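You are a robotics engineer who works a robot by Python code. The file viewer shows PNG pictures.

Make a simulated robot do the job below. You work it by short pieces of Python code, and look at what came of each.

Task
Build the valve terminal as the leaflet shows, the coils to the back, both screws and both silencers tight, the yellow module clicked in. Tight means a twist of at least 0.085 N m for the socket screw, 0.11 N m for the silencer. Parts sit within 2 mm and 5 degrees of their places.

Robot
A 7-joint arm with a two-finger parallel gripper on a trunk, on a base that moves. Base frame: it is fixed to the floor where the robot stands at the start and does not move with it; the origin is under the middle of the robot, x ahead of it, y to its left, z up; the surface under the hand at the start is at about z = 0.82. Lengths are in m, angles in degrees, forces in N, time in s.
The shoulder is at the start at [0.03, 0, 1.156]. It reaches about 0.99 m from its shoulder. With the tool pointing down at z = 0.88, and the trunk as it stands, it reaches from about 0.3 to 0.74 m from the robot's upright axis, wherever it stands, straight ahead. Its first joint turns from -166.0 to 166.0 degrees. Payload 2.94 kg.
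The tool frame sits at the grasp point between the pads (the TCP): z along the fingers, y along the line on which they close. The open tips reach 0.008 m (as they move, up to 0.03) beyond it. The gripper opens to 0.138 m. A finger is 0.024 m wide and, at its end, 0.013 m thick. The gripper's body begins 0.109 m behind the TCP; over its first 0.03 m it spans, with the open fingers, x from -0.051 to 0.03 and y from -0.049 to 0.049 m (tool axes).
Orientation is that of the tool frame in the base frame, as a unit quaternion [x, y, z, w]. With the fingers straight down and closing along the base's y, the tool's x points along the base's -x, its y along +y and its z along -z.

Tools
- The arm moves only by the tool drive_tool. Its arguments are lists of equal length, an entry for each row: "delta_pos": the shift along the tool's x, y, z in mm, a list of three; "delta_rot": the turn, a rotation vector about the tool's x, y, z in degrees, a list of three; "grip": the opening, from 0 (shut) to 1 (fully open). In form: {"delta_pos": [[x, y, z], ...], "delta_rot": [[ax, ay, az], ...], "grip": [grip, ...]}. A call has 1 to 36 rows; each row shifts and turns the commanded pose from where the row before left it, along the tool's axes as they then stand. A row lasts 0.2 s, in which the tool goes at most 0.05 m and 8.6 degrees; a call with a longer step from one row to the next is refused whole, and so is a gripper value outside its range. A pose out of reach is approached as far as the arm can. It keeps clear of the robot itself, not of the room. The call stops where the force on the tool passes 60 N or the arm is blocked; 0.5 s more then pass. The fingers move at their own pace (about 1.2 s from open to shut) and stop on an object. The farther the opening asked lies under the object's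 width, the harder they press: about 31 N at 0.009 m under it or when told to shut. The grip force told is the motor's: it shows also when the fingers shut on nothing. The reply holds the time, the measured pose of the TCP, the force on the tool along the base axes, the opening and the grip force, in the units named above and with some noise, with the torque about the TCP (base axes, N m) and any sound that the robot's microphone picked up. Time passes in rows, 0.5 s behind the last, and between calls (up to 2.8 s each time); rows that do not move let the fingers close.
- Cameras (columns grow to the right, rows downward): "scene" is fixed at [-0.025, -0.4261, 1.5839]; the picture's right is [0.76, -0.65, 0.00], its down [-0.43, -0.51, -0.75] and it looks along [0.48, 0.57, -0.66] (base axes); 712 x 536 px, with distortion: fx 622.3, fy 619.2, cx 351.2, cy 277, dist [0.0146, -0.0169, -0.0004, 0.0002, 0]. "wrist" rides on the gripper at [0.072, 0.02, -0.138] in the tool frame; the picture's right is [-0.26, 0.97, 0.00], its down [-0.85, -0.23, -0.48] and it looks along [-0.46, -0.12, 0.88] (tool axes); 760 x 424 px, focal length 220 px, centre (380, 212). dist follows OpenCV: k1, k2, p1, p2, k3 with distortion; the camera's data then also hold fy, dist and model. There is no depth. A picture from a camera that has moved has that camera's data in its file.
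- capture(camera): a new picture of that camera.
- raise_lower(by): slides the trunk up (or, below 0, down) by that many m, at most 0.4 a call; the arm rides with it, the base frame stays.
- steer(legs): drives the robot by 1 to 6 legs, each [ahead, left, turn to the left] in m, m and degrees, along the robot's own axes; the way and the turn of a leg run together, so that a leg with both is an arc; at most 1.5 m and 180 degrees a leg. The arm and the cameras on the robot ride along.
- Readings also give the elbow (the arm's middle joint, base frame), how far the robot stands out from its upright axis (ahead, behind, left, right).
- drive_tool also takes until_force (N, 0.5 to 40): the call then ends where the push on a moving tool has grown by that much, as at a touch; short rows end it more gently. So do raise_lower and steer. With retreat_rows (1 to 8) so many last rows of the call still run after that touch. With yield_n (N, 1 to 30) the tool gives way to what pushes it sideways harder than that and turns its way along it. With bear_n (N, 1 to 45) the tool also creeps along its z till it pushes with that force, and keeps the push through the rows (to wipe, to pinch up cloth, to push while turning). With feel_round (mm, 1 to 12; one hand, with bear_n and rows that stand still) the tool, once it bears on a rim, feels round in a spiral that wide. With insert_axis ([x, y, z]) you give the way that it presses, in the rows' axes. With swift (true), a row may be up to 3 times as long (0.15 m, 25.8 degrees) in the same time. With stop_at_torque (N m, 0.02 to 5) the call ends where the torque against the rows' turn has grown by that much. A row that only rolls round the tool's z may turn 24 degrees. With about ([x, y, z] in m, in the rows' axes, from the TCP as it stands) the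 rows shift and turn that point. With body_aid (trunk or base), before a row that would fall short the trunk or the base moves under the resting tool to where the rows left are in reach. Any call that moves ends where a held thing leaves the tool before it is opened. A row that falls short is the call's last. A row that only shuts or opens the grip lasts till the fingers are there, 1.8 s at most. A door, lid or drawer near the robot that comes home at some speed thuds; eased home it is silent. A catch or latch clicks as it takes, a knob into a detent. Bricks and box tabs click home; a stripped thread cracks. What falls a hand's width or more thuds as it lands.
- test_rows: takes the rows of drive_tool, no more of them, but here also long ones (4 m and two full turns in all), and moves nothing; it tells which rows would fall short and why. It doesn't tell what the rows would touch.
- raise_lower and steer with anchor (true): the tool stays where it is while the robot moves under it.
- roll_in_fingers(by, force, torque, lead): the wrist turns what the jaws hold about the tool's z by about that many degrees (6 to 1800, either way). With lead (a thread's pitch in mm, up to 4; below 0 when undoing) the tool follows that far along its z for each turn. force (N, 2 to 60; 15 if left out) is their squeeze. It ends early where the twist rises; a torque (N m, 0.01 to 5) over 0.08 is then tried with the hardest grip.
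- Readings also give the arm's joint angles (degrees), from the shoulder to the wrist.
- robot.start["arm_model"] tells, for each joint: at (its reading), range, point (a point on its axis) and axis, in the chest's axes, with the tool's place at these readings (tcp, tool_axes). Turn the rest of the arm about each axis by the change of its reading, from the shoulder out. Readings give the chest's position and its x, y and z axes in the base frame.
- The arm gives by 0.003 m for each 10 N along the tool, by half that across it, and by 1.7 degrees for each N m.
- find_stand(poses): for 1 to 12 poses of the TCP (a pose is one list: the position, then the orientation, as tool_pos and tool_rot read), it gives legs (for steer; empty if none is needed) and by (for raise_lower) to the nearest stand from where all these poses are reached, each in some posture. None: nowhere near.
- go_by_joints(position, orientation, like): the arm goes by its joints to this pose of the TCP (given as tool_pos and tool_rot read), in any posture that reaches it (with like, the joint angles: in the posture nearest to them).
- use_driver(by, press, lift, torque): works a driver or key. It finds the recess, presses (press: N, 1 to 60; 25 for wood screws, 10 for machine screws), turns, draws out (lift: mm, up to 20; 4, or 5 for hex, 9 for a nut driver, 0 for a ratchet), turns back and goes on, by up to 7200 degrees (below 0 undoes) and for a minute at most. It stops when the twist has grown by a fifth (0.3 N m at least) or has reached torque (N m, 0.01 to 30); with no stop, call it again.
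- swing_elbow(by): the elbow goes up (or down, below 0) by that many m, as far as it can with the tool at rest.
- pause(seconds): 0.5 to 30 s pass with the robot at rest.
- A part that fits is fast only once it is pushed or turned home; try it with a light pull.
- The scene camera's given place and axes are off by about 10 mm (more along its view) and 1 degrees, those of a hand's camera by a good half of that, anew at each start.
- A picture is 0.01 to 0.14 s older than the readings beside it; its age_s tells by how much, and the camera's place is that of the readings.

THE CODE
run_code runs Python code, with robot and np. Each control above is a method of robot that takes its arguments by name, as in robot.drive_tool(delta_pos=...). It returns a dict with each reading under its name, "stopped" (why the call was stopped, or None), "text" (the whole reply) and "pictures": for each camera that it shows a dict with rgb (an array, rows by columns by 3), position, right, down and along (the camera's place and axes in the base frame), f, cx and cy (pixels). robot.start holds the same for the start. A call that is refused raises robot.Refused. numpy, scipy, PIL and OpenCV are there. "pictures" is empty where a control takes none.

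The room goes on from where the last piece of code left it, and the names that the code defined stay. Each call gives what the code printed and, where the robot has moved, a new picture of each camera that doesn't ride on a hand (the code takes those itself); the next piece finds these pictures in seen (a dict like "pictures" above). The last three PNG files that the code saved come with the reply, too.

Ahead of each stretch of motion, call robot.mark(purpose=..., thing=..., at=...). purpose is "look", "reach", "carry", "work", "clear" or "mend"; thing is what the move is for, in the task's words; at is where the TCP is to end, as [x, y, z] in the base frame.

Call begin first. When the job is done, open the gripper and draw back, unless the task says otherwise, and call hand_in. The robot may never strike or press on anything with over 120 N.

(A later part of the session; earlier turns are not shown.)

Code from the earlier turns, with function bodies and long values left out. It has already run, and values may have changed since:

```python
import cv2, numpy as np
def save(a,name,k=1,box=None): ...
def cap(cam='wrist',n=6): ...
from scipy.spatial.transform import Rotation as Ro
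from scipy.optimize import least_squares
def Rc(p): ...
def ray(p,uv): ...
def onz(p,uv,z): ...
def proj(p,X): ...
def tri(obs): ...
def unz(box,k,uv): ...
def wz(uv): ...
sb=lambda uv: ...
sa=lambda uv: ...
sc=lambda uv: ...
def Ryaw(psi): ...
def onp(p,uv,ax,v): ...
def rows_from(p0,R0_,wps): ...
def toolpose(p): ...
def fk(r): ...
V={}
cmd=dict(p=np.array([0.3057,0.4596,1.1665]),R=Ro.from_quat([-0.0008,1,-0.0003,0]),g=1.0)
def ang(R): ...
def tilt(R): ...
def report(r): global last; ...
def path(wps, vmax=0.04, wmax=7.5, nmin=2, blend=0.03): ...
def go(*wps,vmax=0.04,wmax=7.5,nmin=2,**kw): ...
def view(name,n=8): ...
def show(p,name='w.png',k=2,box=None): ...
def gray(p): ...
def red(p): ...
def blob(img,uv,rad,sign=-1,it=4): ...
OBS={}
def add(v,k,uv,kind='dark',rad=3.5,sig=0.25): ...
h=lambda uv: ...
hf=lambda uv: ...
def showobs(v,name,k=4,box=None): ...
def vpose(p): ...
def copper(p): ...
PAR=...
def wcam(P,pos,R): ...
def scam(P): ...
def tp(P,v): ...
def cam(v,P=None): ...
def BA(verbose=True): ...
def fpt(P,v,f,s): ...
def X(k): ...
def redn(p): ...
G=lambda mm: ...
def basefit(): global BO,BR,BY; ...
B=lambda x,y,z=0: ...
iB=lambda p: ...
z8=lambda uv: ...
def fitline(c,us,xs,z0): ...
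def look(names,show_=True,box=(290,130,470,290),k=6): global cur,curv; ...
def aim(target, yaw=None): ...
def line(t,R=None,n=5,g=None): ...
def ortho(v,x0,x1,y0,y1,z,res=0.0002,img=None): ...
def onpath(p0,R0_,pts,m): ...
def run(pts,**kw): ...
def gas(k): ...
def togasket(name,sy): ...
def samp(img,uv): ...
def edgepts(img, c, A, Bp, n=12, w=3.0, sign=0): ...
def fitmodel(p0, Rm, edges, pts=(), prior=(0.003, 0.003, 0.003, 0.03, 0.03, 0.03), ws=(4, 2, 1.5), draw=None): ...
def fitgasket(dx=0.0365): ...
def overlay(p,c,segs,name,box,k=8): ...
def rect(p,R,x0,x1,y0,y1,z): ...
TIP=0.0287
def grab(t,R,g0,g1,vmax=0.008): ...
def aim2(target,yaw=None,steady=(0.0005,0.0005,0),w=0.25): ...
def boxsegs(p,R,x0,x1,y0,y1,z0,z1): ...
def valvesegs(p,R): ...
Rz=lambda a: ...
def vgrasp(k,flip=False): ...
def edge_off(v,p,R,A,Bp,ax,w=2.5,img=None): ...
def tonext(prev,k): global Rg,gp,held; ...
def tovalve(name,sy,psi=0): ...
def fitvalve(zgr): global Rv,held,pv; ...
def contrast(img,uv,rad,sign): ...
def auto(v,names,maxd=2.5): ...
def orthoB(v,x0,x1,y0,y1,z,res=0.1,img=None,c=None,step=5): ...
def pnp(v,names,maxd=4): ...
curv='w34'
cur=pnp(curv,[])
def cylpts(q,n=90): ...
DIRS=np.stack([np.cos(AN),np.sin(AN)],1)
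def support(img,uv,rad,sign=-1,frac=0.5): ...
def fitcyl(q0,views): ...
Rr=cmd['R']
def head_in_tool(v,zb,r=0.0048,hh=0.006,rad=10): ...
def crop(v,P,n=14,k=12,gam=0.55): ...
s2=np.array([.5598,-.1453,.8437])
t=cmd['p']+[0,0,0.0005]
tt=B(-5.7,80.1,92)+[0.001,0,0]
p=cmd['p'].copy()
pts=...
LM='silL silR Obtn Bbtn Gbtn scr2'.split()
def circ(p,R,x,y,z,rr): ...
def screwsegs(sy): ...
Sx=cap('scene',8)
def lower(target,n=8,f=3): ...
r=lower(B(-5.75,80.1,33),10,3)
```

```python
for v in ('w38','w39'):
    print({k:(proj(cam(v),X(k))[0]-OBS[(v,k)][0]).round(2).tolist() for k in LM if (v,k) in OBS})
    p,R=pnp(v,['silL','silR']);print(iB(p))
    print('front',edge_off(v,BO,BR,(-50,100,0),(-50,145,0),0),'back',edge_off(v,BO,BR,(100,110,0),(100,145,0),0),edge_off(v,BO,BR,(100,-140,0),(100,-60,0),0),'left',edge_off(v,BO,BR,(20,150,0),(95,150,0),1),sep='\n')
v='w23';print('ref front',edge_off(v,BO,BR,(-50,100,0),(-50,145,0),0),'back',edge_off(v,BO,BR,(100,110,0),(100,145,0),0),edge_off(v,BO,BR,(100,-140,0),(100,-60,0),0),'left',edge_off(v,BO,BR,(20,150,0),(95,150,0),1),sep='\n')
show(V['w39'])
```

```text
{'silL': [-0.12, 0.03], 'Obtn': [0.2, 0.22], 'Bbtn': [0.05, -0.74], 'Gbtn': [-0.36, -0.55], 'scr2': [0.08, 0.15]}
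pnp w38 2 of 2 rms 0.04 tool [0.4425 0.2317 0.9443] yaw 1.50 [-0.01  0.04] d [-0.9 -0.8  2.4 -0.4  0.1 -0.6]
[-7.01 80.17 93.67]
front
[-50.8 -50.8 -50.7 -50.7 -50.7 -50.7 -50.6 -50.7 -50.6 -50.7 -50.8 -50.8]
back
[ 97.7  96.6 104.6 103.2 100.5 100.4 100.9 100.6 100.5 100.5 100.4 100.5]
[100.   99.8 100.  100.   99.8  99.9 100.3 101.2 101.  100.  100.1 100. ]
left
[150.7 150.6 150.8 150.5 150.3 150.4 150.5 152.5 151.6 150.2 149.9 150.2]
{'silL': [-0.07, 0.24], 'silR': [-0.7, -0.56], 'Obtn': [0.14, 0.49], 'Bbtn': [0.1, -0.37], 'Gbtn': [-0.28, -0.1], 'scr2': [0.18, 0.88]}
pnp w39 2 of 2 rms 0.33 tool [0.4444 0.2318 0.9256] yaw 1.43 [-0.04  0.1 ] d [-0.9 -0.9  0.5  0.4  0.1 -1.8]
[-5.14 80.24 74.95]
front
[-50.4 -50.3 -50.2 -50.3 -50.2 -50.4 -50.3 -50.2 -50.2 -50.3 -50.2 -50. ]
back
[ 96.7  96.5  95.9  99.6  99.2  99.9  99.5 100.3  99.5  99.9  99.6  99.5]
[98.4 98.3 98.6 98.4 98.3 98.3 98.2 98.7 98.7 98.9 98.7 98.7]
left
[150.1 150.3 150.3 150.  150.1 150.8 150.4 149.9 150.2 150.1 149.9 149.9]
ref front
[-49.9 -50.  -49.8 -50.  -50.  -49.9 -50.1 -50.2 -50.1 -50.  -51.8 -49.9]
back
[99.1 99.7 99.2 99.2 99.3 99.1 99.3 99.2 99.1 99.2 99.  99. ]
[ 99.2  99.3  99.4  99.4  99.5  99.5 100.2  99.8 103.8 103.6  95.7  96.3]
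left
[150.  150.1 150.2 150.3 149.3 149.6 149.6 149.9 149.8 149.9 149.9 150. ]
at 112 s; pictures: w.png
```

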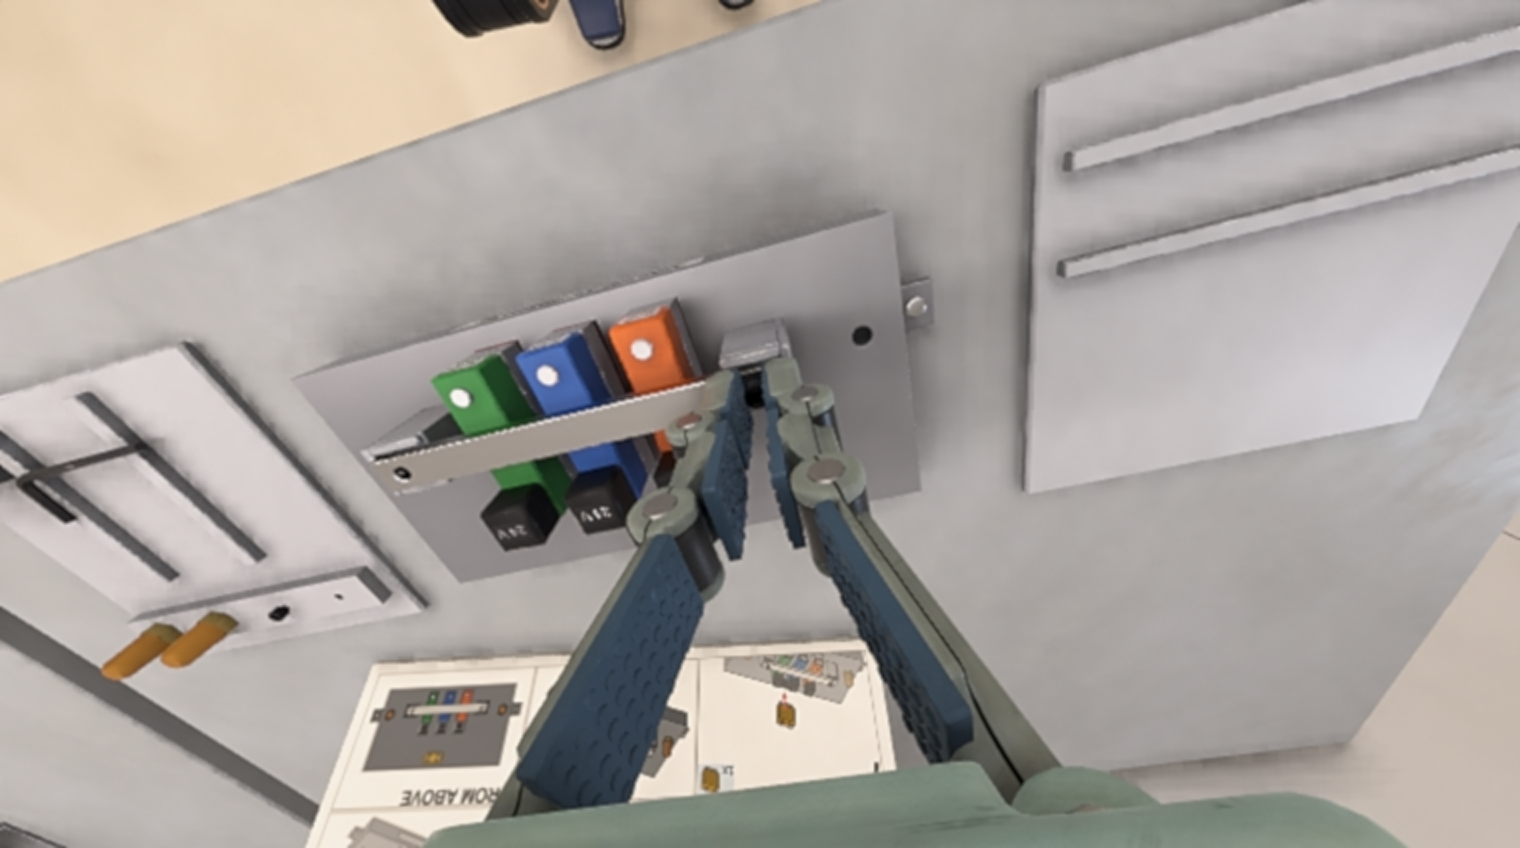

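```python
EDG=[((-49.95,75,0),(-49.95,146,0)),((-49.95,-146,0),(-49.95,-75,0)),((99.4,30,0),(99.4,146,0)),((99.4,-146,0),(99.4,-30,0)),((15,150,0),(95,150,0)),((-46,150,0),(-15,150,0)),((15,-150,0),(95,-150,0)),((-46,-150,0),(-15,-150,0))]
def pnp(v,names,maxd=3):
    PAR['d_'+v]=np.zeros(6)
    for kk in [k for k in OBS if k[0]==v]: del OBS[kk]
    if not names: p,R=tp(PAR,v);print('no landmarks',p);return p,R
    for it in range(3):
        auto(v,names,[maxd,1.2,0.7][it]);ks=[k for k in names if (v,k) in OBS];c=cam(v);EP=[];EU=[];EN=[]
        for a,b in EDG:
            A,Bp=B(*a),B(*b)
            if min((A-c['position'])@c['along'],(Bp-c['position'])@c['along'])<0.05: continue
            s,u,nr=edgepts(V[v]['rgb'],c,A,Bp,n=10,w=[2.5,1.5,1.2][it]);P=A+np.outer(s,Bp-A)
            l=samp(V[v]['rgb'],(u-2.5*nr)[None])[0];r_=samp(V[v]['rgb'],(u+2.5*nr)[None])[0]
            gr=lambda x:(np.ptp(x,axis=1)<16)&(x[:,1]<=(x[:,0]+x[:,2])/2+2)
            ok=(u[:,0]>4)&(u[:,0]<755)&(u[:,1]>4)&(u[:,1]<419)&gr(l)&gr(r_)&(np.abs((l-r_).mean(1))>8)
            EP+=list(P[ok]);EU+=list(u[ok]);EN+=[nr]*int(ok.sum())
        def parts(d):
            P=dict(PAR);P['d_'+v]=d;c=cam(v,P)
            e=(proj(c,np.array([X(k) for k in ks]))-np.array([OBS[(v,k)][0] for k in ks])).ravel() if ks else np.zeros(0)
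            f=((proj(c,np.array(EP))-np.array(EU))*np.array(EN)).sum(1) if EP else np.zeros(0);return e,f
        def res(d):
            e,f=parts(d);a=np.r_[e/0.2,f/0.5];return np.r_[a/(1+(a/1.5)**2)**0.35,d[:3]/0.001,d[3:]/0.0012]
        s=least_squares(res,PAR['d_'+v],x_scale=0.001);PAR['d_'+v]=s.x
    e,f=parts(s.x);p,R=tp(PAR,v)
    print('pnp',v,ks,e.round(1),'edges',len(f),'%.2f'%(np.median(np.abs(f)) if len(f) else 0),'tool',p,'yaw %.2f'%ang(R)[2],tilt(R).round(2),'d',(s.x*1000).round(1));return p,R
for v in ('w38','w39'):
    cur=pnp(v,'silL Obtn Gbtn'.split());print(iB(cur[0]))
    print([iB(onz(cam(v),blob(V[v]['rgb'].min(2),proj(cam(v),X(k))[0],8,1),X(k)[2])) for k in ('Obtn','Bbtn','Gbtn')])
```

```text
pnp w38 ['silL', 'Obtn', 'Gbtn'] [ 0.1 -0.1  0.4  0.1 -0.3 -0.6] edges 66 0.10 tool [0.4436 0.232  0.9415] yaw 1.54 [0.02 0.05] d [ 0.1 -0.5 -0.4 -0.3 -0.6  0.1]
[-5.99 80.47 90.9 ]
[array([-30.43,  40.1 ,  39.7 ]), array([-29.77,  -0.54,  39.7 ]), array([-29.8 , -39.78,  39.7 ])]
pnp w39 ['silL', 'Obtn'] [ 0.1 -0.   0.1  0. ] edges 68 0.12 tool [0.4448 0.2319 0.9249] yaw 1.55 [0.01 0.02] d [-0.5 -0.7 -0.2 -1.  -0.9  0.3]
[-4.7  80.37 74.29]
[array([-30.29,  40.28,  39.7 ]), array([-29.7 ,  -0.43,  39.7 ]), array([-29.72, -39.76,  39.7 ])]
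at 112 s; pictures: none, as the robot has not moved
```

```python
PAR['X_Bbtn']=B(-29.73,-0.48,39.7);PAR['X_Gbtn']=B(-29.76,-39.77,39.7)
LM='silL Obtn Bbtn Gbtn'.split()
t=cmd['p']+BR.apply([-0.0008,-0.0001,0])
robot.mark(purpose='work',thing='first socket screw',at=t.tolist())
r=run([(t,Rr,0)])
def roll(**kw):
    r=robot.roll_in_fingers(**kw);print(r['text'])
    cmd.update(p=(fk(r)[0]+np.array(r['tool_pos']))/2,R=Ro.concatenate([Ro.from_quat(r['tool_rot']),fk(r)[1]]).mean(),g=r['opening']/0.138)
    global last;last=r;return r
r=roll(by=360,force=15,torque=0.07,lead=0.1)
look(LM,box=(320,150,440,250),k=8)
Sx=cap('scene',8);save(Sx['rgb'],'a.png',14,(280,225,340,285))
```

```text
t 112.3 stop: None | cmd [0.4449 0.2311 0.9254] read [0.4456 0.2329 0.9253] fk [0.4449 0.2337 0.9256]
   yaw cmd/read/fk 1.56 1.49 1.56 tilt [-0.    0.11] F [-0.2, 0.6, 0.5] M [-0.03, 0.03, -0.01] open 0.0101 gf 30.7 j [-1.6, 27.0, 10.5, 117.9, -8.0, 35.8, 16.0] chest [-0.0005, 0.1555, 1.1562]
    {"joints allow a turn about the tool's z of": [220.0, -230.0]}
clock: 124.2
tool_pos: [0.4437, 0.2327, 0.9245]
tool_rot: [1.0, 0.009, -0.002, -0.002]
wrist_force: [-0.4, -0.5, -0.2]
mean force: [0.08, -0.22, -0.93]
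moment: [0.01, -0.01, 0.01]
opening: 0.0155
gripper_force: 0.1
joint angles: [-47.8, 34.9, -45.6, 118.0, 37.5, 42.8, 157.3]
elbow: [0.1963, 0.3042, 1.4357]
trunk travel left (down, up): [-0.376, 0.078]
robot x, y, heading: [-0.0023, 0.1523, 0.3]
stands out: [0.542, 0.283, 0.283, 0.283]
chest position: [-0.0005, 0.1554, 1.1562]
chest axes: [[1.0, 0.0015, 0.0], [-0.0015, 1.0, 0.0], [0.0, 0.0, 1.0]]
fingers rolled: 360.0
strokes: 3
w40 cam-tool [0.4441 0.2316 0.9245] yaw -178.98 [-0.32  0.35]
pnp w40 ['silL', 'Obtn', 'Bbtn', 'Gbtn'] [-0.2  0.3 -0.3 -0.3  0.2 -0.2  0.3 -0.1] edges 43 0.13 tool [0.4439 0.2311 0.9247] yaw -178.89 [-0.38  0.3 ] d [ 0.1 -1.3 -0.1  0.4  1.5  0.8]
  tool in base [-5.7  79.6  74.06] held [-5.45 80.01 35.36] held yaw -180.45 cmd-actual [-0.4  1.9  0.4]
at 124 s; pictures: scene, b.png, a.png
```

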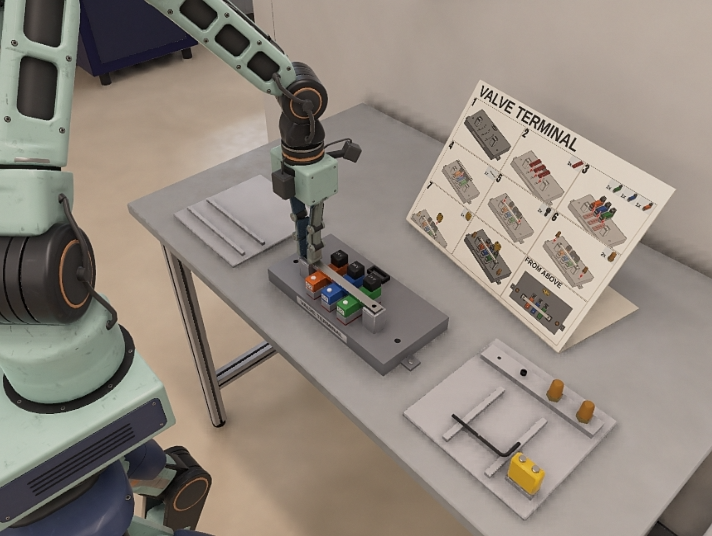

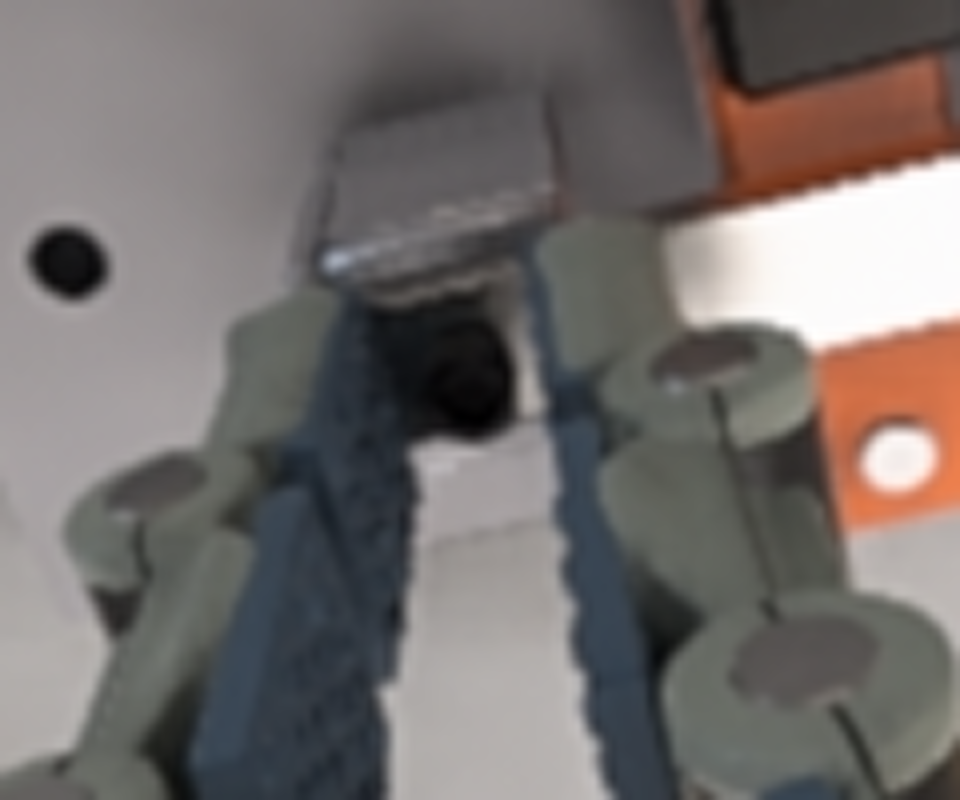

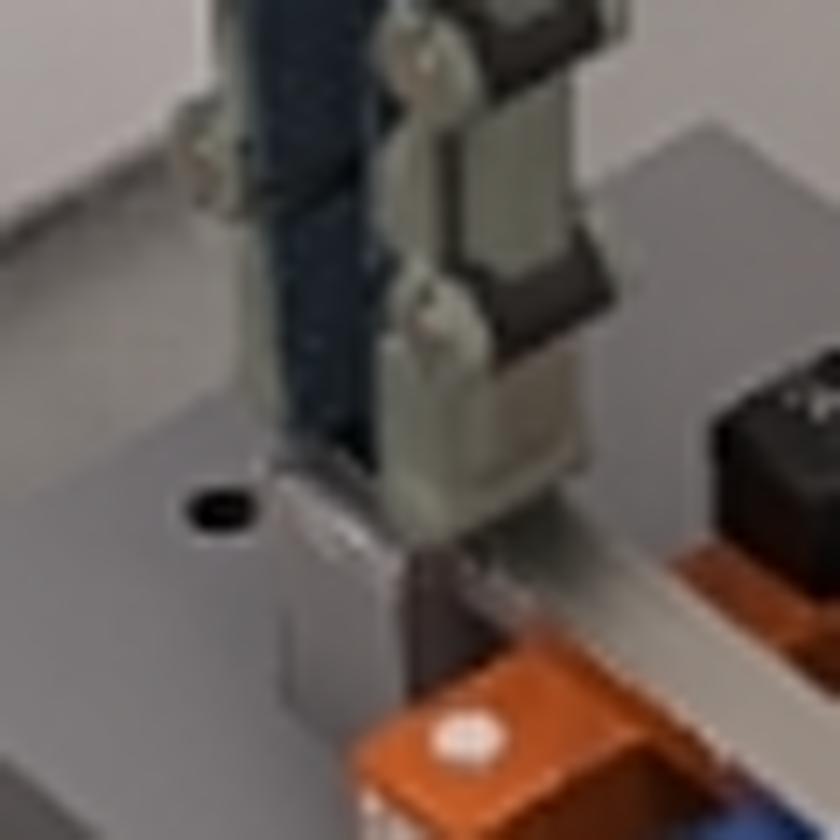

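```python
r=roll(by=1080,force=15,torque=0.14,lead=0.05)
look(LM,box=(320,150,440,250),k=8)
Sx=cap('scene',8);save(Sx['rgb'],'a.png',14,(280,225,340,285))
```

```text
clock: 168.7
tool_pos: [0.444, 0.2327, 0.9244]
tool_rot: [1.0, 0.007, -0.003, 0.001]
wrist_force: [0.5, 0.2, 0.2]
mean force: [0.15, -0.13, -0.09]
moment: [-0.04, -0.03, -0.01]
opening: 0.0357
gripper_force: 0.0
joint angles: [-48.6, 35.4, -46.5, 117.8, 37.7, 43.2, 157.8]
elbow: [0.1981, 0.307, 1.4328]
trunk travel left (down, up): [-0.375, 0.079]
robot x, y, heading: [-0.0023, 0.1523, 0.3]
stands out: [0.543, 0.283, 0.283, 0.283]
chest position: [-0.0005, 0.1555, 1.1557]
chest axes: [[1.0, 0.0015, 0.0], [-0.0015, 1.0, 0.0], [0.0, 0.0, 1.0]]
fingers rolled: 1080.0
strokes: 7
w41 cam-tool [0.4437 0.232  0.9273] yaw -179.20 [-0.42 -0.16]
pnp w41 ['silL', 'Bbtn', 'Gbtn'] [-0.2  0.1 -0.  -0.3  0.2 -0.2] edges 44 0.23 tool [0.444  0.2312 0.9247] yaw -179.21 [-0.46 -0.1 ] d [ 0.2 -1.3 -1.   0.9  1.2  0.8]
  tool in base [-5.55 79.63 74.12] held [-5.36 79.77 35.41] held yaw -180.77 cmd-actual [-0.2  1.6  0.2]
at 169 s; pictures: scene, b.png, a.png
```

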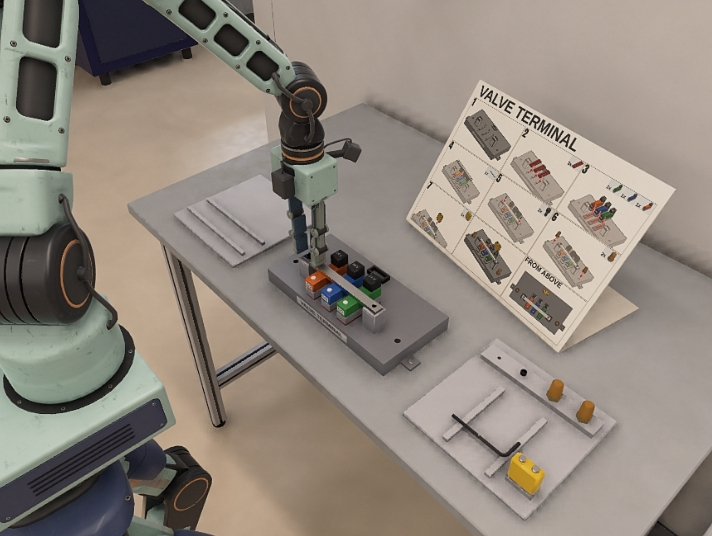

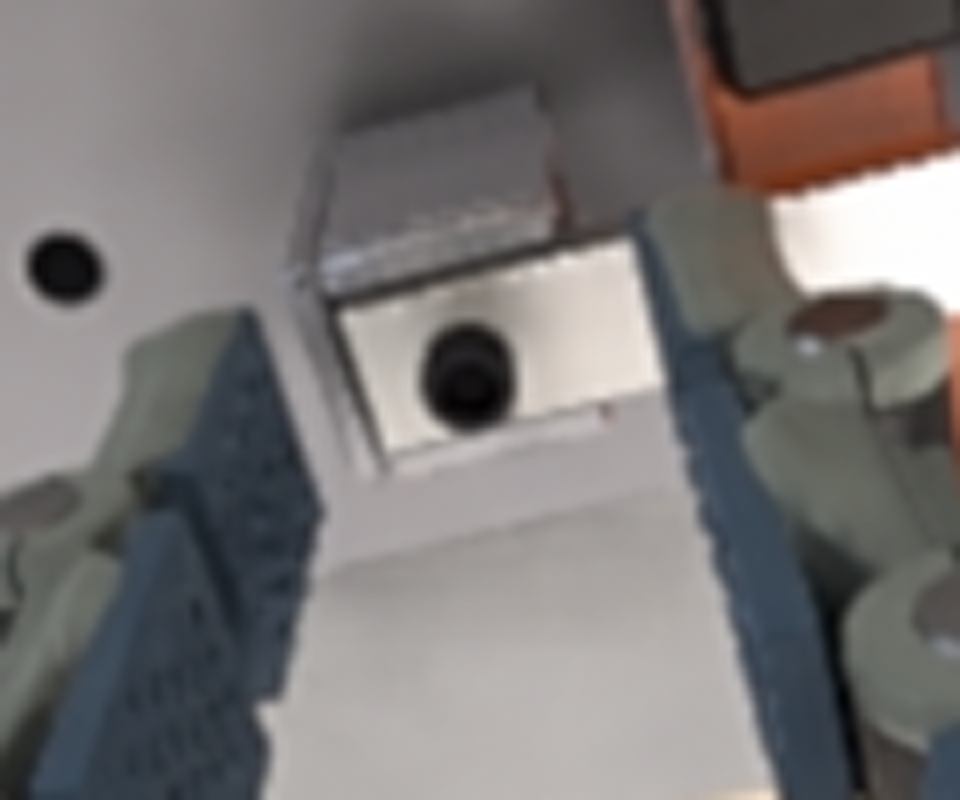

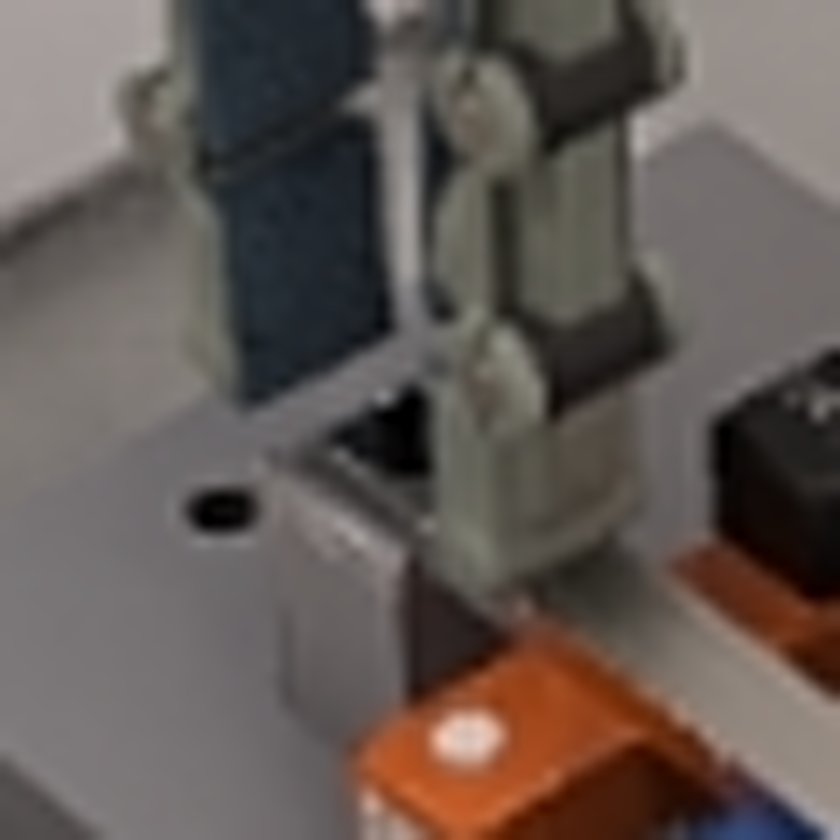

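```python
def headfit(v,sy,xy=None):
    c=cam(v);uv=blob(gray(V[v]),proj(c,B(-5.9,sy,48))[0],9);s=support(gray(V[v]),uv,9)
    out=[]
    for zb in (44,45,46,47):
        def f(x):
            q=B(x[0],x[1],zb);return (proj(c,cylpts([q[0],q[1],q[2],q[2]+x[3]/1000,x[2]/1000]))@DIRS.T).max(0)-s
        so=least_squares(f,[-6,sy,5,6],loss='soft_l1',f_scale=0.3);print(zb,so.x.round(2),so.fun.std().round(2))
headfit('w41',80)
for z in (44,45,46): print(z,np.median(edge_off('w41',BO,BR,(2.4,68,z),(2.4,88,z),0,w=1.5)),np.median(edge_off('w41',BO,BR,(-13.6,63,z),(-13.6,67,z),0,w=1.5)),np.median(edge_off('w41',BO,BR,(2.4,10,z),(2.4,45,z),0,w=1.5)),np.median(edge_off('w41',BO,BR,(-13.6,-40,z),(-13.6,20,z),0,w=1.5)),'| w39',np.median(edge_off('w39',BO,BR,(2.4,-40,z),(2.4,30,z),0,w=1.5)))
overlay(V['w41'],cam('w41'),[circ(BO,BR,-5.9,80.1,45,5),circ(BO,BR,-5.9,80.1,51,5),rect(BO,BR,-13.6,2.4,-91,91,45)],'b.png',(350,170,410,220),18)
```

```text
44 [-6.25 80.01  4.3   6.95] 0.14
45 [-5.82 79.89  4.28  6.9 ] 0.14
46 [-5.38 79.77  4.25  6.86] 0.14
47 [-4.95 79.64  4.22  6.81] 0.14
44 2.1500000000000004 -13.850000000000001 2.1500000000000004 -14.2 | w39 3.2
45 2.55 -13.4 2.5 -13.7 | w39 2.7
46 2.95 -12.9 2.9 -13.2 | w39 2.2
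at 169 s; pictures: b.png
```

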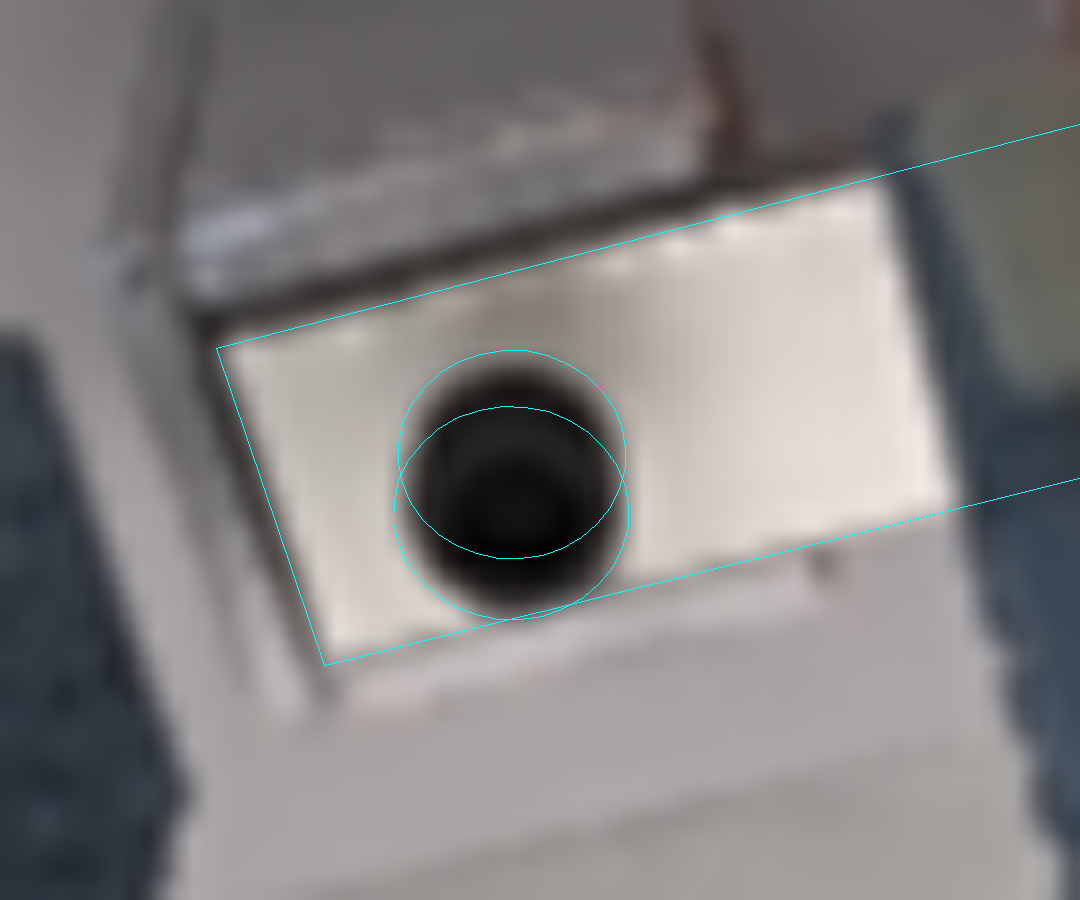

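```python
def turnrows(dpsi,step,g,dp=(0,0,0)):
    n=max(1,int(np.ceil(abs(dpsi)/step)))
    return [(cmd['p']+np.array(dp)*i/n,cmd['R']*Ro.from_euler('z',-dpsi*i/n,degrees=True),g) for i in range(1,n+1)]
def turn(dpsi,step,g,dp=(0,0,0),tail=(),**kw):
    pts=turnrows(dpsi,step,g,dp);pts+=[(pts[-1][0],pts[-1][1],x) for x in tail];p0=cmd['p'].copy()
    r=run(pts,**kw)
    if r['stopped']: cmd['p']=p0
    return r
r=turn(150,19,G(18),tail=[G(18),G(18),0])
r=turn(-60,3,0,stop_at_torque=0.13)
```

```text
t 171.5 stop: None | cmd [0.4438 0.2328 0.9249] read [0.4444 0.2311 0.9231] fk [0.4442 0.2329 0.9253]
   yaw cmd/read/fk -29.29 -28.96 -28.99 tilt [-0.67  0.17] F [0.2, 1.1, -0.8] M [0.01, 0.03, 0.02] open 0.0103 gf 31.3 j [-19.0, 27.1, -10.2, 117.6, 8.1, 36.5, 32.4] chest [-0.0004, 0.1556, 1.1557]
    {'mean force': [0.1, 0.47, -0.18], "joints allow a turn about the tool's z of": [190.0, -260.0]}
t 177.4 stop: stopped in row 18: the torque grew by the amount asked; the commanded pose is now the measured one | cmd [0.444  0.232  0.9242] read [0.444  0.2313 0.923 ] fk [0.4447 0.2326 0.9256]
   yaw cmd/read/fk -78.91 -78.88 -78.94 tilt [-0.57  0.03] F [0.4, 1.1, 0.5] M [0.05, 0.02, 0.0] open 0.0087 gf 30.9 j [-29.2, 28.4, -22.2, 117.6, 17.2, 37.6, 74.6] chest [0.0001, 0.1549, 1.1554]
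    {"joints allow a turn about the tool's z of": [140.0, -310.0], 'stopped in row 18': 'the torque grew by the amount asked; the commanded pose is now the measured one'}
at 177 s; pictures: scene
```

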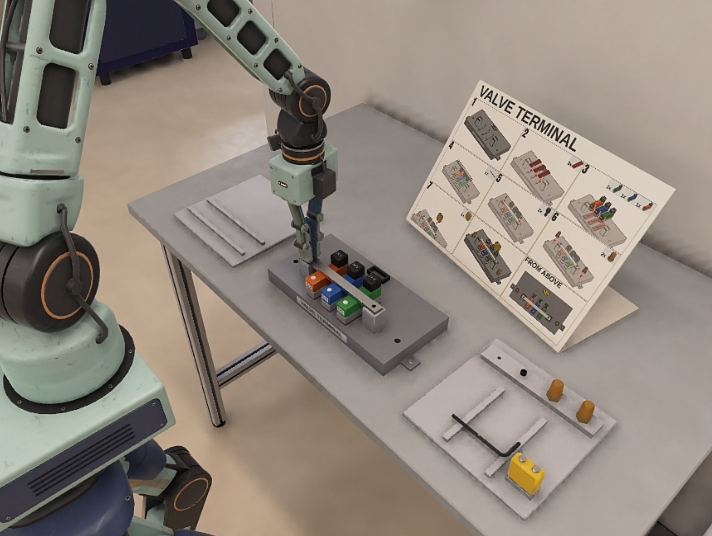

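```python
for i in range(4):
    r=turn(-2,2,0,tail=[0])
    if r['moment'][2]>0.125: break
```

```text
t 177.9 stop: None | cmd [0.4438 0.2328 0.9249] read [0.444  0.2313 0.923 ] fk [0.4444 0.2323 0.9253]
   yaw cmd/read/fk -80.91 -80.51 -80.44 tilt [-0.57  0.03] F [-0.4, -0.5, 0.1] M [-0.02, -0.02, 0.16] open 0.0087 gf 31.4 j [-29.5, 28.5, -22.6, 117.6, 17.5, 37.7, 75.8] chest [0.0001, 0.1549, 1.1554]
    {"joints allow a turn about the tool's z of": [130.0, -320.0]}
at 178 s; pictures: scene
```

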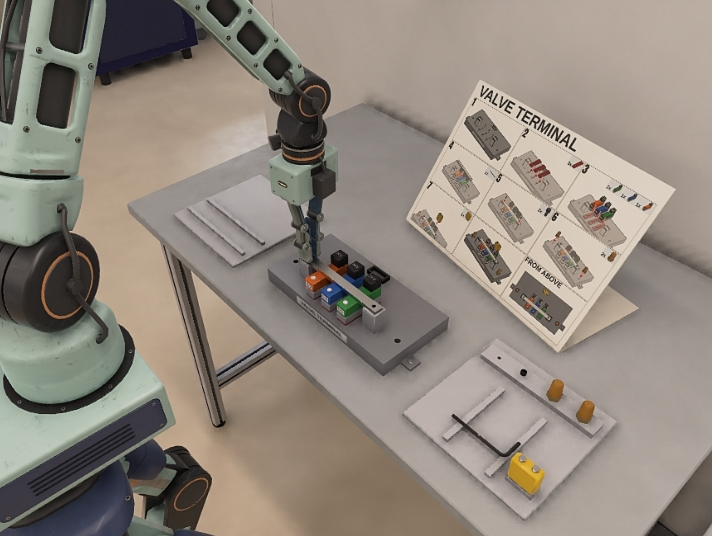

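```python
robot.mark(purpose='clear',thing='first socket screw',at=(cmd['p']+[0,0,0.03]).tolist())
p=cmd['p'].copy();Rr=cmd['R']
r=run([(p,Rr,G(22)),(p+[0,0,0.008],Rr,G(22)),(p+[0,0,0.022],Rr,G(22)),(p+[0,0,0.032],Rr,G(22))])
held=dict(p=np.zeros(3),yaw=0)
look(LM,False);Sx=cap('scene',16)
segs=[circ(BO,BR,-5.9,80.1,45.2,4.25),circ(BO,BR,-5.9,80.1,50.2,4.25)]
u=proj(cam(curv),B(-6,80,48))[0].astype(int)
overlay(V[curv],cam(curv),segs,'b.png',(u[0]-25,u[1]-22,u[0]+25,u[1]+22),18)
overlay(Sx,cam('s'),segs,'a.png',(292,240,328,272),24)
headfit(curv,80)
```

```text
t 179.4 stop: None | cmd [0.4438 0.2328 0.9569] read [0.4451 0.2312 0.9568] fk [0.4449 0.2315 0.957 ]
   yaw cmd/read/fk -80.91 -80.67 -80.65 tilt [-0.48 -0.04] F [0.0, 0.1, 0.7] M [-0.03, 0.01, 0.02] open 0.0218 gf 0.1 j [-31.1, 24.8, -24.5, 116.7, 15.0, 42.1, 78.0] chest [0.0002, 0.1549, 1.1554]
    {"joints allow a turn about the tool's z of": [130.0, -320.0]}
w42 cam-tool [0.4444 0.2316 0.956 ] yaw -80.69 [-0.45 -0.09]
pnp w42 ['silL', 'Bbtn'] [ 0.  -0.2  0.1 -0.1] edges 46 0.14 tool [0.4445 0.2308 0.9567] yaw -80.71 [-0.52 -0.13] d [-0.3 -0.6  0.2 -0.8  0.2 -0.7]
  tool in base [ -5.05  79.26 106.1 ] held [ -5.05  79.26 106.1 ] held yaw -82.27 cmd-actual [-0.7  2.   0.2]
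44 [-6.46 79.32  4.36  4.7 ] 0.11
45 [-6.4  79.69  4.33  4.68] 0.11
46 [-6.34 80.05  4.31  4.65] 0.11
47 [-6.28 80.41  4.29  4.63] 0.11
at 179 s; pictures: scene, b.png, a.png
```

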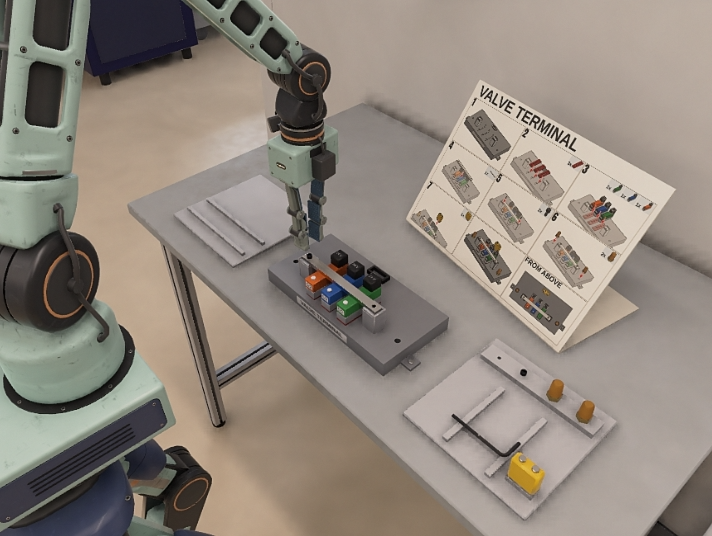

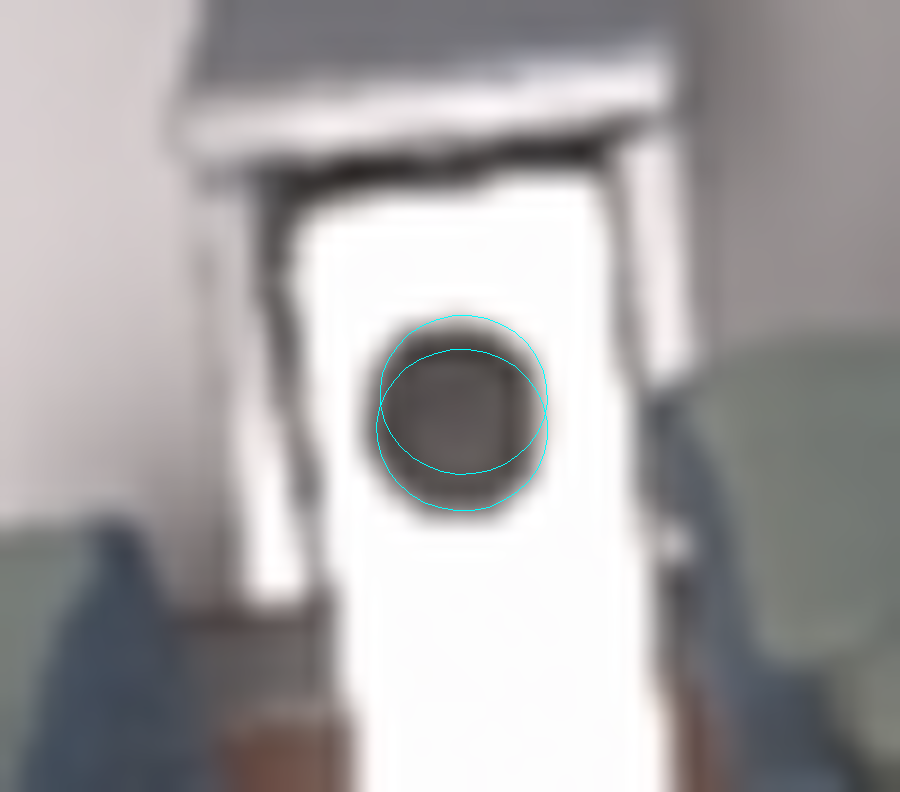

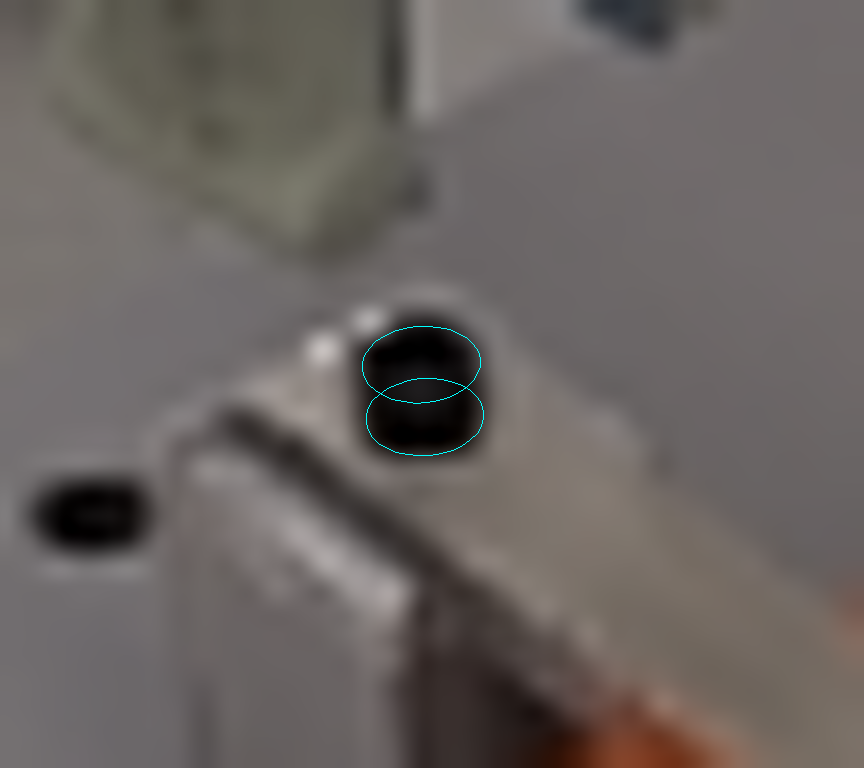

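```python
gp=np.array([0.5607+0.0012,-0.1013-0.045,0.8673]);Rg=Ryaw(BY+30)
robot.mark(purpose='reach',thing='second socket screw',at=gp.tolist())
p=cmd['p'].copy();cmd['R']=Ro.from_euler('z',-0.2,degrees=True)*cur[1];cmd['p']=cur[0]+[0.0005,0,0.0003]
pts=path([(p+[0.012,-0.04,0.008],Ryaw(-70),G(22)),([0.53,-0.06,0.945],Ryaw(15),G(22)),(gp+[-0.004,0.009,0.048],Rg,G(20)),(gp+[0,0,0.011],Rg,G(18))],vmax=0.034,wmax=8.4)
r=run(pts+[pts[-1]])
look([],box=(320,150,440,250),k=8)
def headxy(v,P,zb,hh=0.0058):
    c=cam(v);uv=blob(gray(V[v]),proj(c,P)[0],9);s=support(gray(V[v]),uv,9,frac=0.6)
    so=least_squares(lambda x:(proj(c,cylpts([x[0],x[1],zb,zb+hh,x[2]]))@DIRS.T).max(0)-s,[P[0],P[1],0.0045],x_scale=0.001,loss='soft_l1',f_scale=0.3)
    print('head',so.x,'rms %.2f'%so.fun.std(),'rel tool',(so.x[:2]-cur[0][:2])*1000);return so.x
hx=headxy(curv,s2,0.8405)
```

```text
t 183.4 stop: None | cmd [ 0.5619 -0.1463  0.8783] read [ 0.5596 -0.145   0.8764] fk [ 0.5606 -0.1443  0.8773]
   yaw cmd/read/fk 31.56 31.43 31.58 tilt [-0.17  0.19] F [0.0, -0.9, 0.0] M [0.0, 0.02, -0.01] open 0.0187 gf 0.0 j [29.6, 54.5, 0.2, 73.3, -0.3, 52.5, -60.8] chest [0.0001, 0.1549, 1.1555]
    {"joints allow a turn about the tool's z of": [260.0, -140.0]}
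w43 cam-tool [ 0.5609 -0.1457  0.8771] yaw 31.49 [-0.24  0.12]
no landmarks [ 0.5603 -0.1452  0.8769]
  tool in base [ 100.47 -299.73   26.27] held [ 100.47 -299.73   26.27] held yaw 29.94 cmd-actual [ 1.6 -1.1  1.4]
head [ 0.5609 -0.1445  0.0042] rms 0.14 rel tool [0.615  0.6352]
at 183 s; pictures: scene, b.png
```

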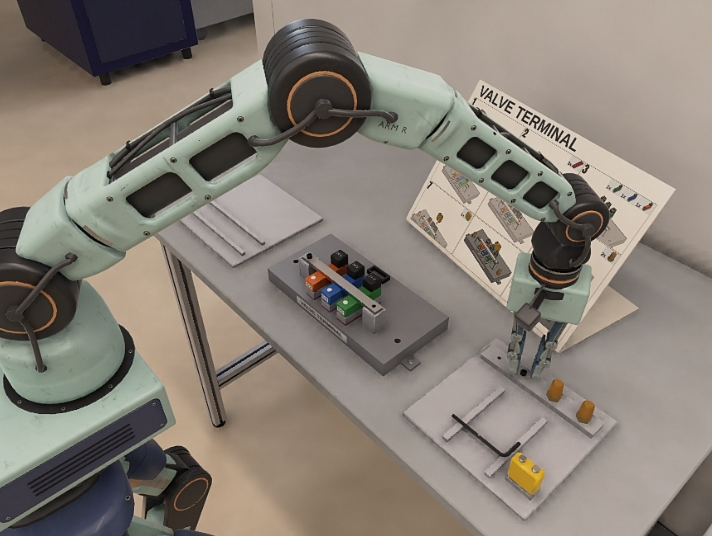

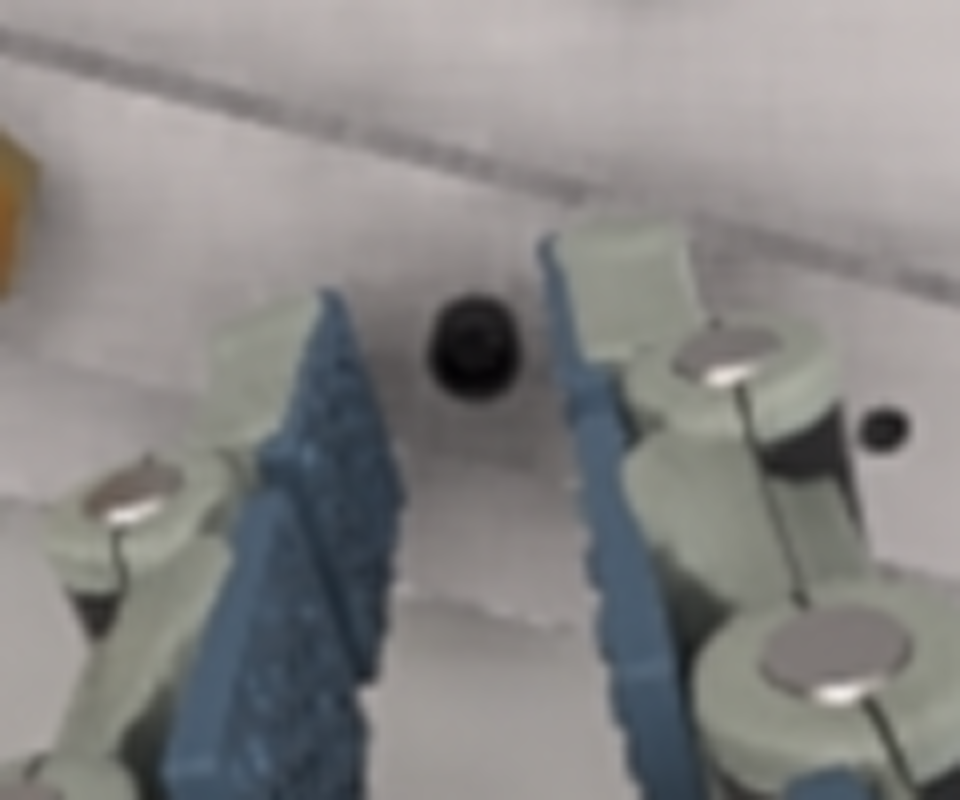

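```python
c=cam(curv);u1=blob(gray(V[curv]),unz((320,150),8,(884,429)),5)
u2=blob(gray(V['w39']),h((339,596)),3.5);u3=blob(gray(Sx),unz((470,300),12,(350,694)),3.5)
print(tri([(c,u1),(cam('w39'),u2)]),tri([(c,u1),(cam('s'),u3)]))
for zb in (0.8378,0.8384,0.839):
    ax=onz(c,u1,zb)+Rz(1.55).apply([0,-0.045,0]);s=support(gray(V[curv]),blob(gray(V[curv]),proj(c,s2)[0],9),9,frac=0.5)
    so=least_squares(lambda x:(proj(c,cylpts([ax[0],ax[1]+x[3],zb+x[0],zb+x[1],x[2]]))@DIRS.T).max(0)-s,[0.001,0.007,0.0045,0],x_scale=0.001)
    print(zb,'axis rel tool',((ax-cur[0])*1000).round(2),'bottom,top,r,dy',(so.x*1000).round(2))
```

```text
(array([ 0.5585, -0.1001,  0.8389]), [np.float64(0.0005137714241896452), np.float64(0.0005137714241895861)]) (array([ 0.5597, -0.1003,  0.8374]), [np.float64(0.0009536231524334457), np.float64(0.0009536231524334266)])
0.8378 axis rel tool [  0.4    0.74 -39.08] bottom,top,r,dy [ 3.6   8.7   4.41 -0.16]
0.8384 axis rel tool [  0.17   0.5  -38.48] bottom,top,r,dy [ 3.57  8.66  4.4  -0.  ]
0.839 axis rel tool [ -0.07   0.27 -37.88] bottom,top,r,dy [3.55 8.62 4.38 0.16]
at 183 s; pictures: none, as the robot has not moved
```

```python
t=cmd['p']+[-0.0004,0.0004,-0.0084]
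r=grab(t,Rg,16,0)
look([],box=(320,150,440,250),k=7)
c=cam(curv);u1=blob(gray(V[curv]),proj(c,[0.5592,-0.0997,0.8384])[0],6)
print('axis in tool',cur[1].inv().apply(onz(c,u1,0.8384)+Rz(1.55).apply([0,-0.045,0])-cur[0])*1000)
if r['opening']>0.005:
    tt=B(-5.8,-80.1,89)+[0.0008,-0.0003,0];Rb=Ryaw(BY+90)
    robot.mark(purpose='carry',thing='second socket screw',at=B(-5.8,-80.1,76).tolist())
    pts=[(t+[0,0,z],Rg,0) for z in (0.004,0.011)];p0=cmd['p'].copy();cmd['p']=pts[-1][0]
    pts+=path([(t+[0,0,0.035],Rg,0),(t+[-0.015,0.03,0.085],Ryaw(40),0),(tt+[0.012,-0.025,0.024],Rb,0),(tt+[0.001,-0.002,0.01],Rb,0),(tt,Rb,0)],vmax=0.03,wmax=8.4);cmd['p']=p0
    r=run(pts+[pts[-1]]*2)
    held=dict(p=np.array([0,-0.0002,0.0367]),yaw=0)
    LM='silR Obtn Bbtn Gbtn'.split()
    look(LM,False)
    p,R=cur;segs=[circ(p,R,0,-0.2,22.4,4.3),circ(p,R,0,-0.2,36.7,2.5),circ(BO,BR,-5.6,-80,45.2,3.7)]
    overlay(V[curv],cam(curv),segs,'a.png',(345,160,415,225),13)
```

```text
t 185.1 stop: None | cmd [ 0.5615 -0.1459  0.8699] read [ 0.561  -0.1442  0.8687] fk [ 0.5611 -0.1446  0.8691]
   yaw cmd/read/fk 31.56 31.43 31.48 tilt [-0.17  0.19] F [-0.9, 0.0, 0.2] M [-0.05, -0.04, -0.01] open 0.0102 gf 30.7 j [29.6, 55.3, 0.2, 73.2, -0.3, 51.7, -60.7] chest [0.0001, 0.1549, 1.1554]
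    {'mean force': [0.05, 0.17, 0.09], "joints allow a turn about the tool's z of": [260.0, -140.0]}
w44 cam-tool [ 0.56   -0.1456  0.8686] yaw 31.45 [-0.32  0.01]
no landmarks [ 0.5606 -0.1449  0.8688]
  tool in base [ 100.79 -299.44   18.15] held [ 100.79 -299.44   18.15] held yaw 29.90 cmd-actual [ 0.9 -1.   1.1]
axis in tool [-0.0957  0.3268 30.3516]
t 188.4 stop: None | cmd [0.4489 0.0712 0.9396] read [0.4481 0.0734 0.9406] fk [0.448  0.0735 0.9414]
   yaw cmd/read/fk 91.56 91.46 91.49 tilt [0. 0.] F [1.2, 0.7, 0.2] M [-0.02, 0.01, 0.01] open 0.0102 gf 31.0 j [24.9, 25.8, 16.3, 116.9, -11.3, 38.8, -92.7] chest [0.0001, 0.155, 1.1555]
    {'mean force': [0.07, -0.3, -0.41], "joints allow a turn about the tool's z of": [330.0, -120.0]}
w45 cam-tool [0.4479 0.0727 0.9399] yaw 91.64 [-0.06 -0.1 ]
pnp w45 ['silR'] [-0.3 -0.2] edges 53 0.12 tool [0.4466 0.0721 0.941 ] yaw 91.56 [-0.06  0.05] d [-1.4 -1.   0.5  1.6  0.5  0.5]
  tool in base [ -7.33 -79.45  90.39] held [ -7.17 -79.42  53.69] held yaw 90.00 cmd-actual [ 2.4 -0.9 -1.4]
at 188 s; pictures: scene, b.png, a.png
```

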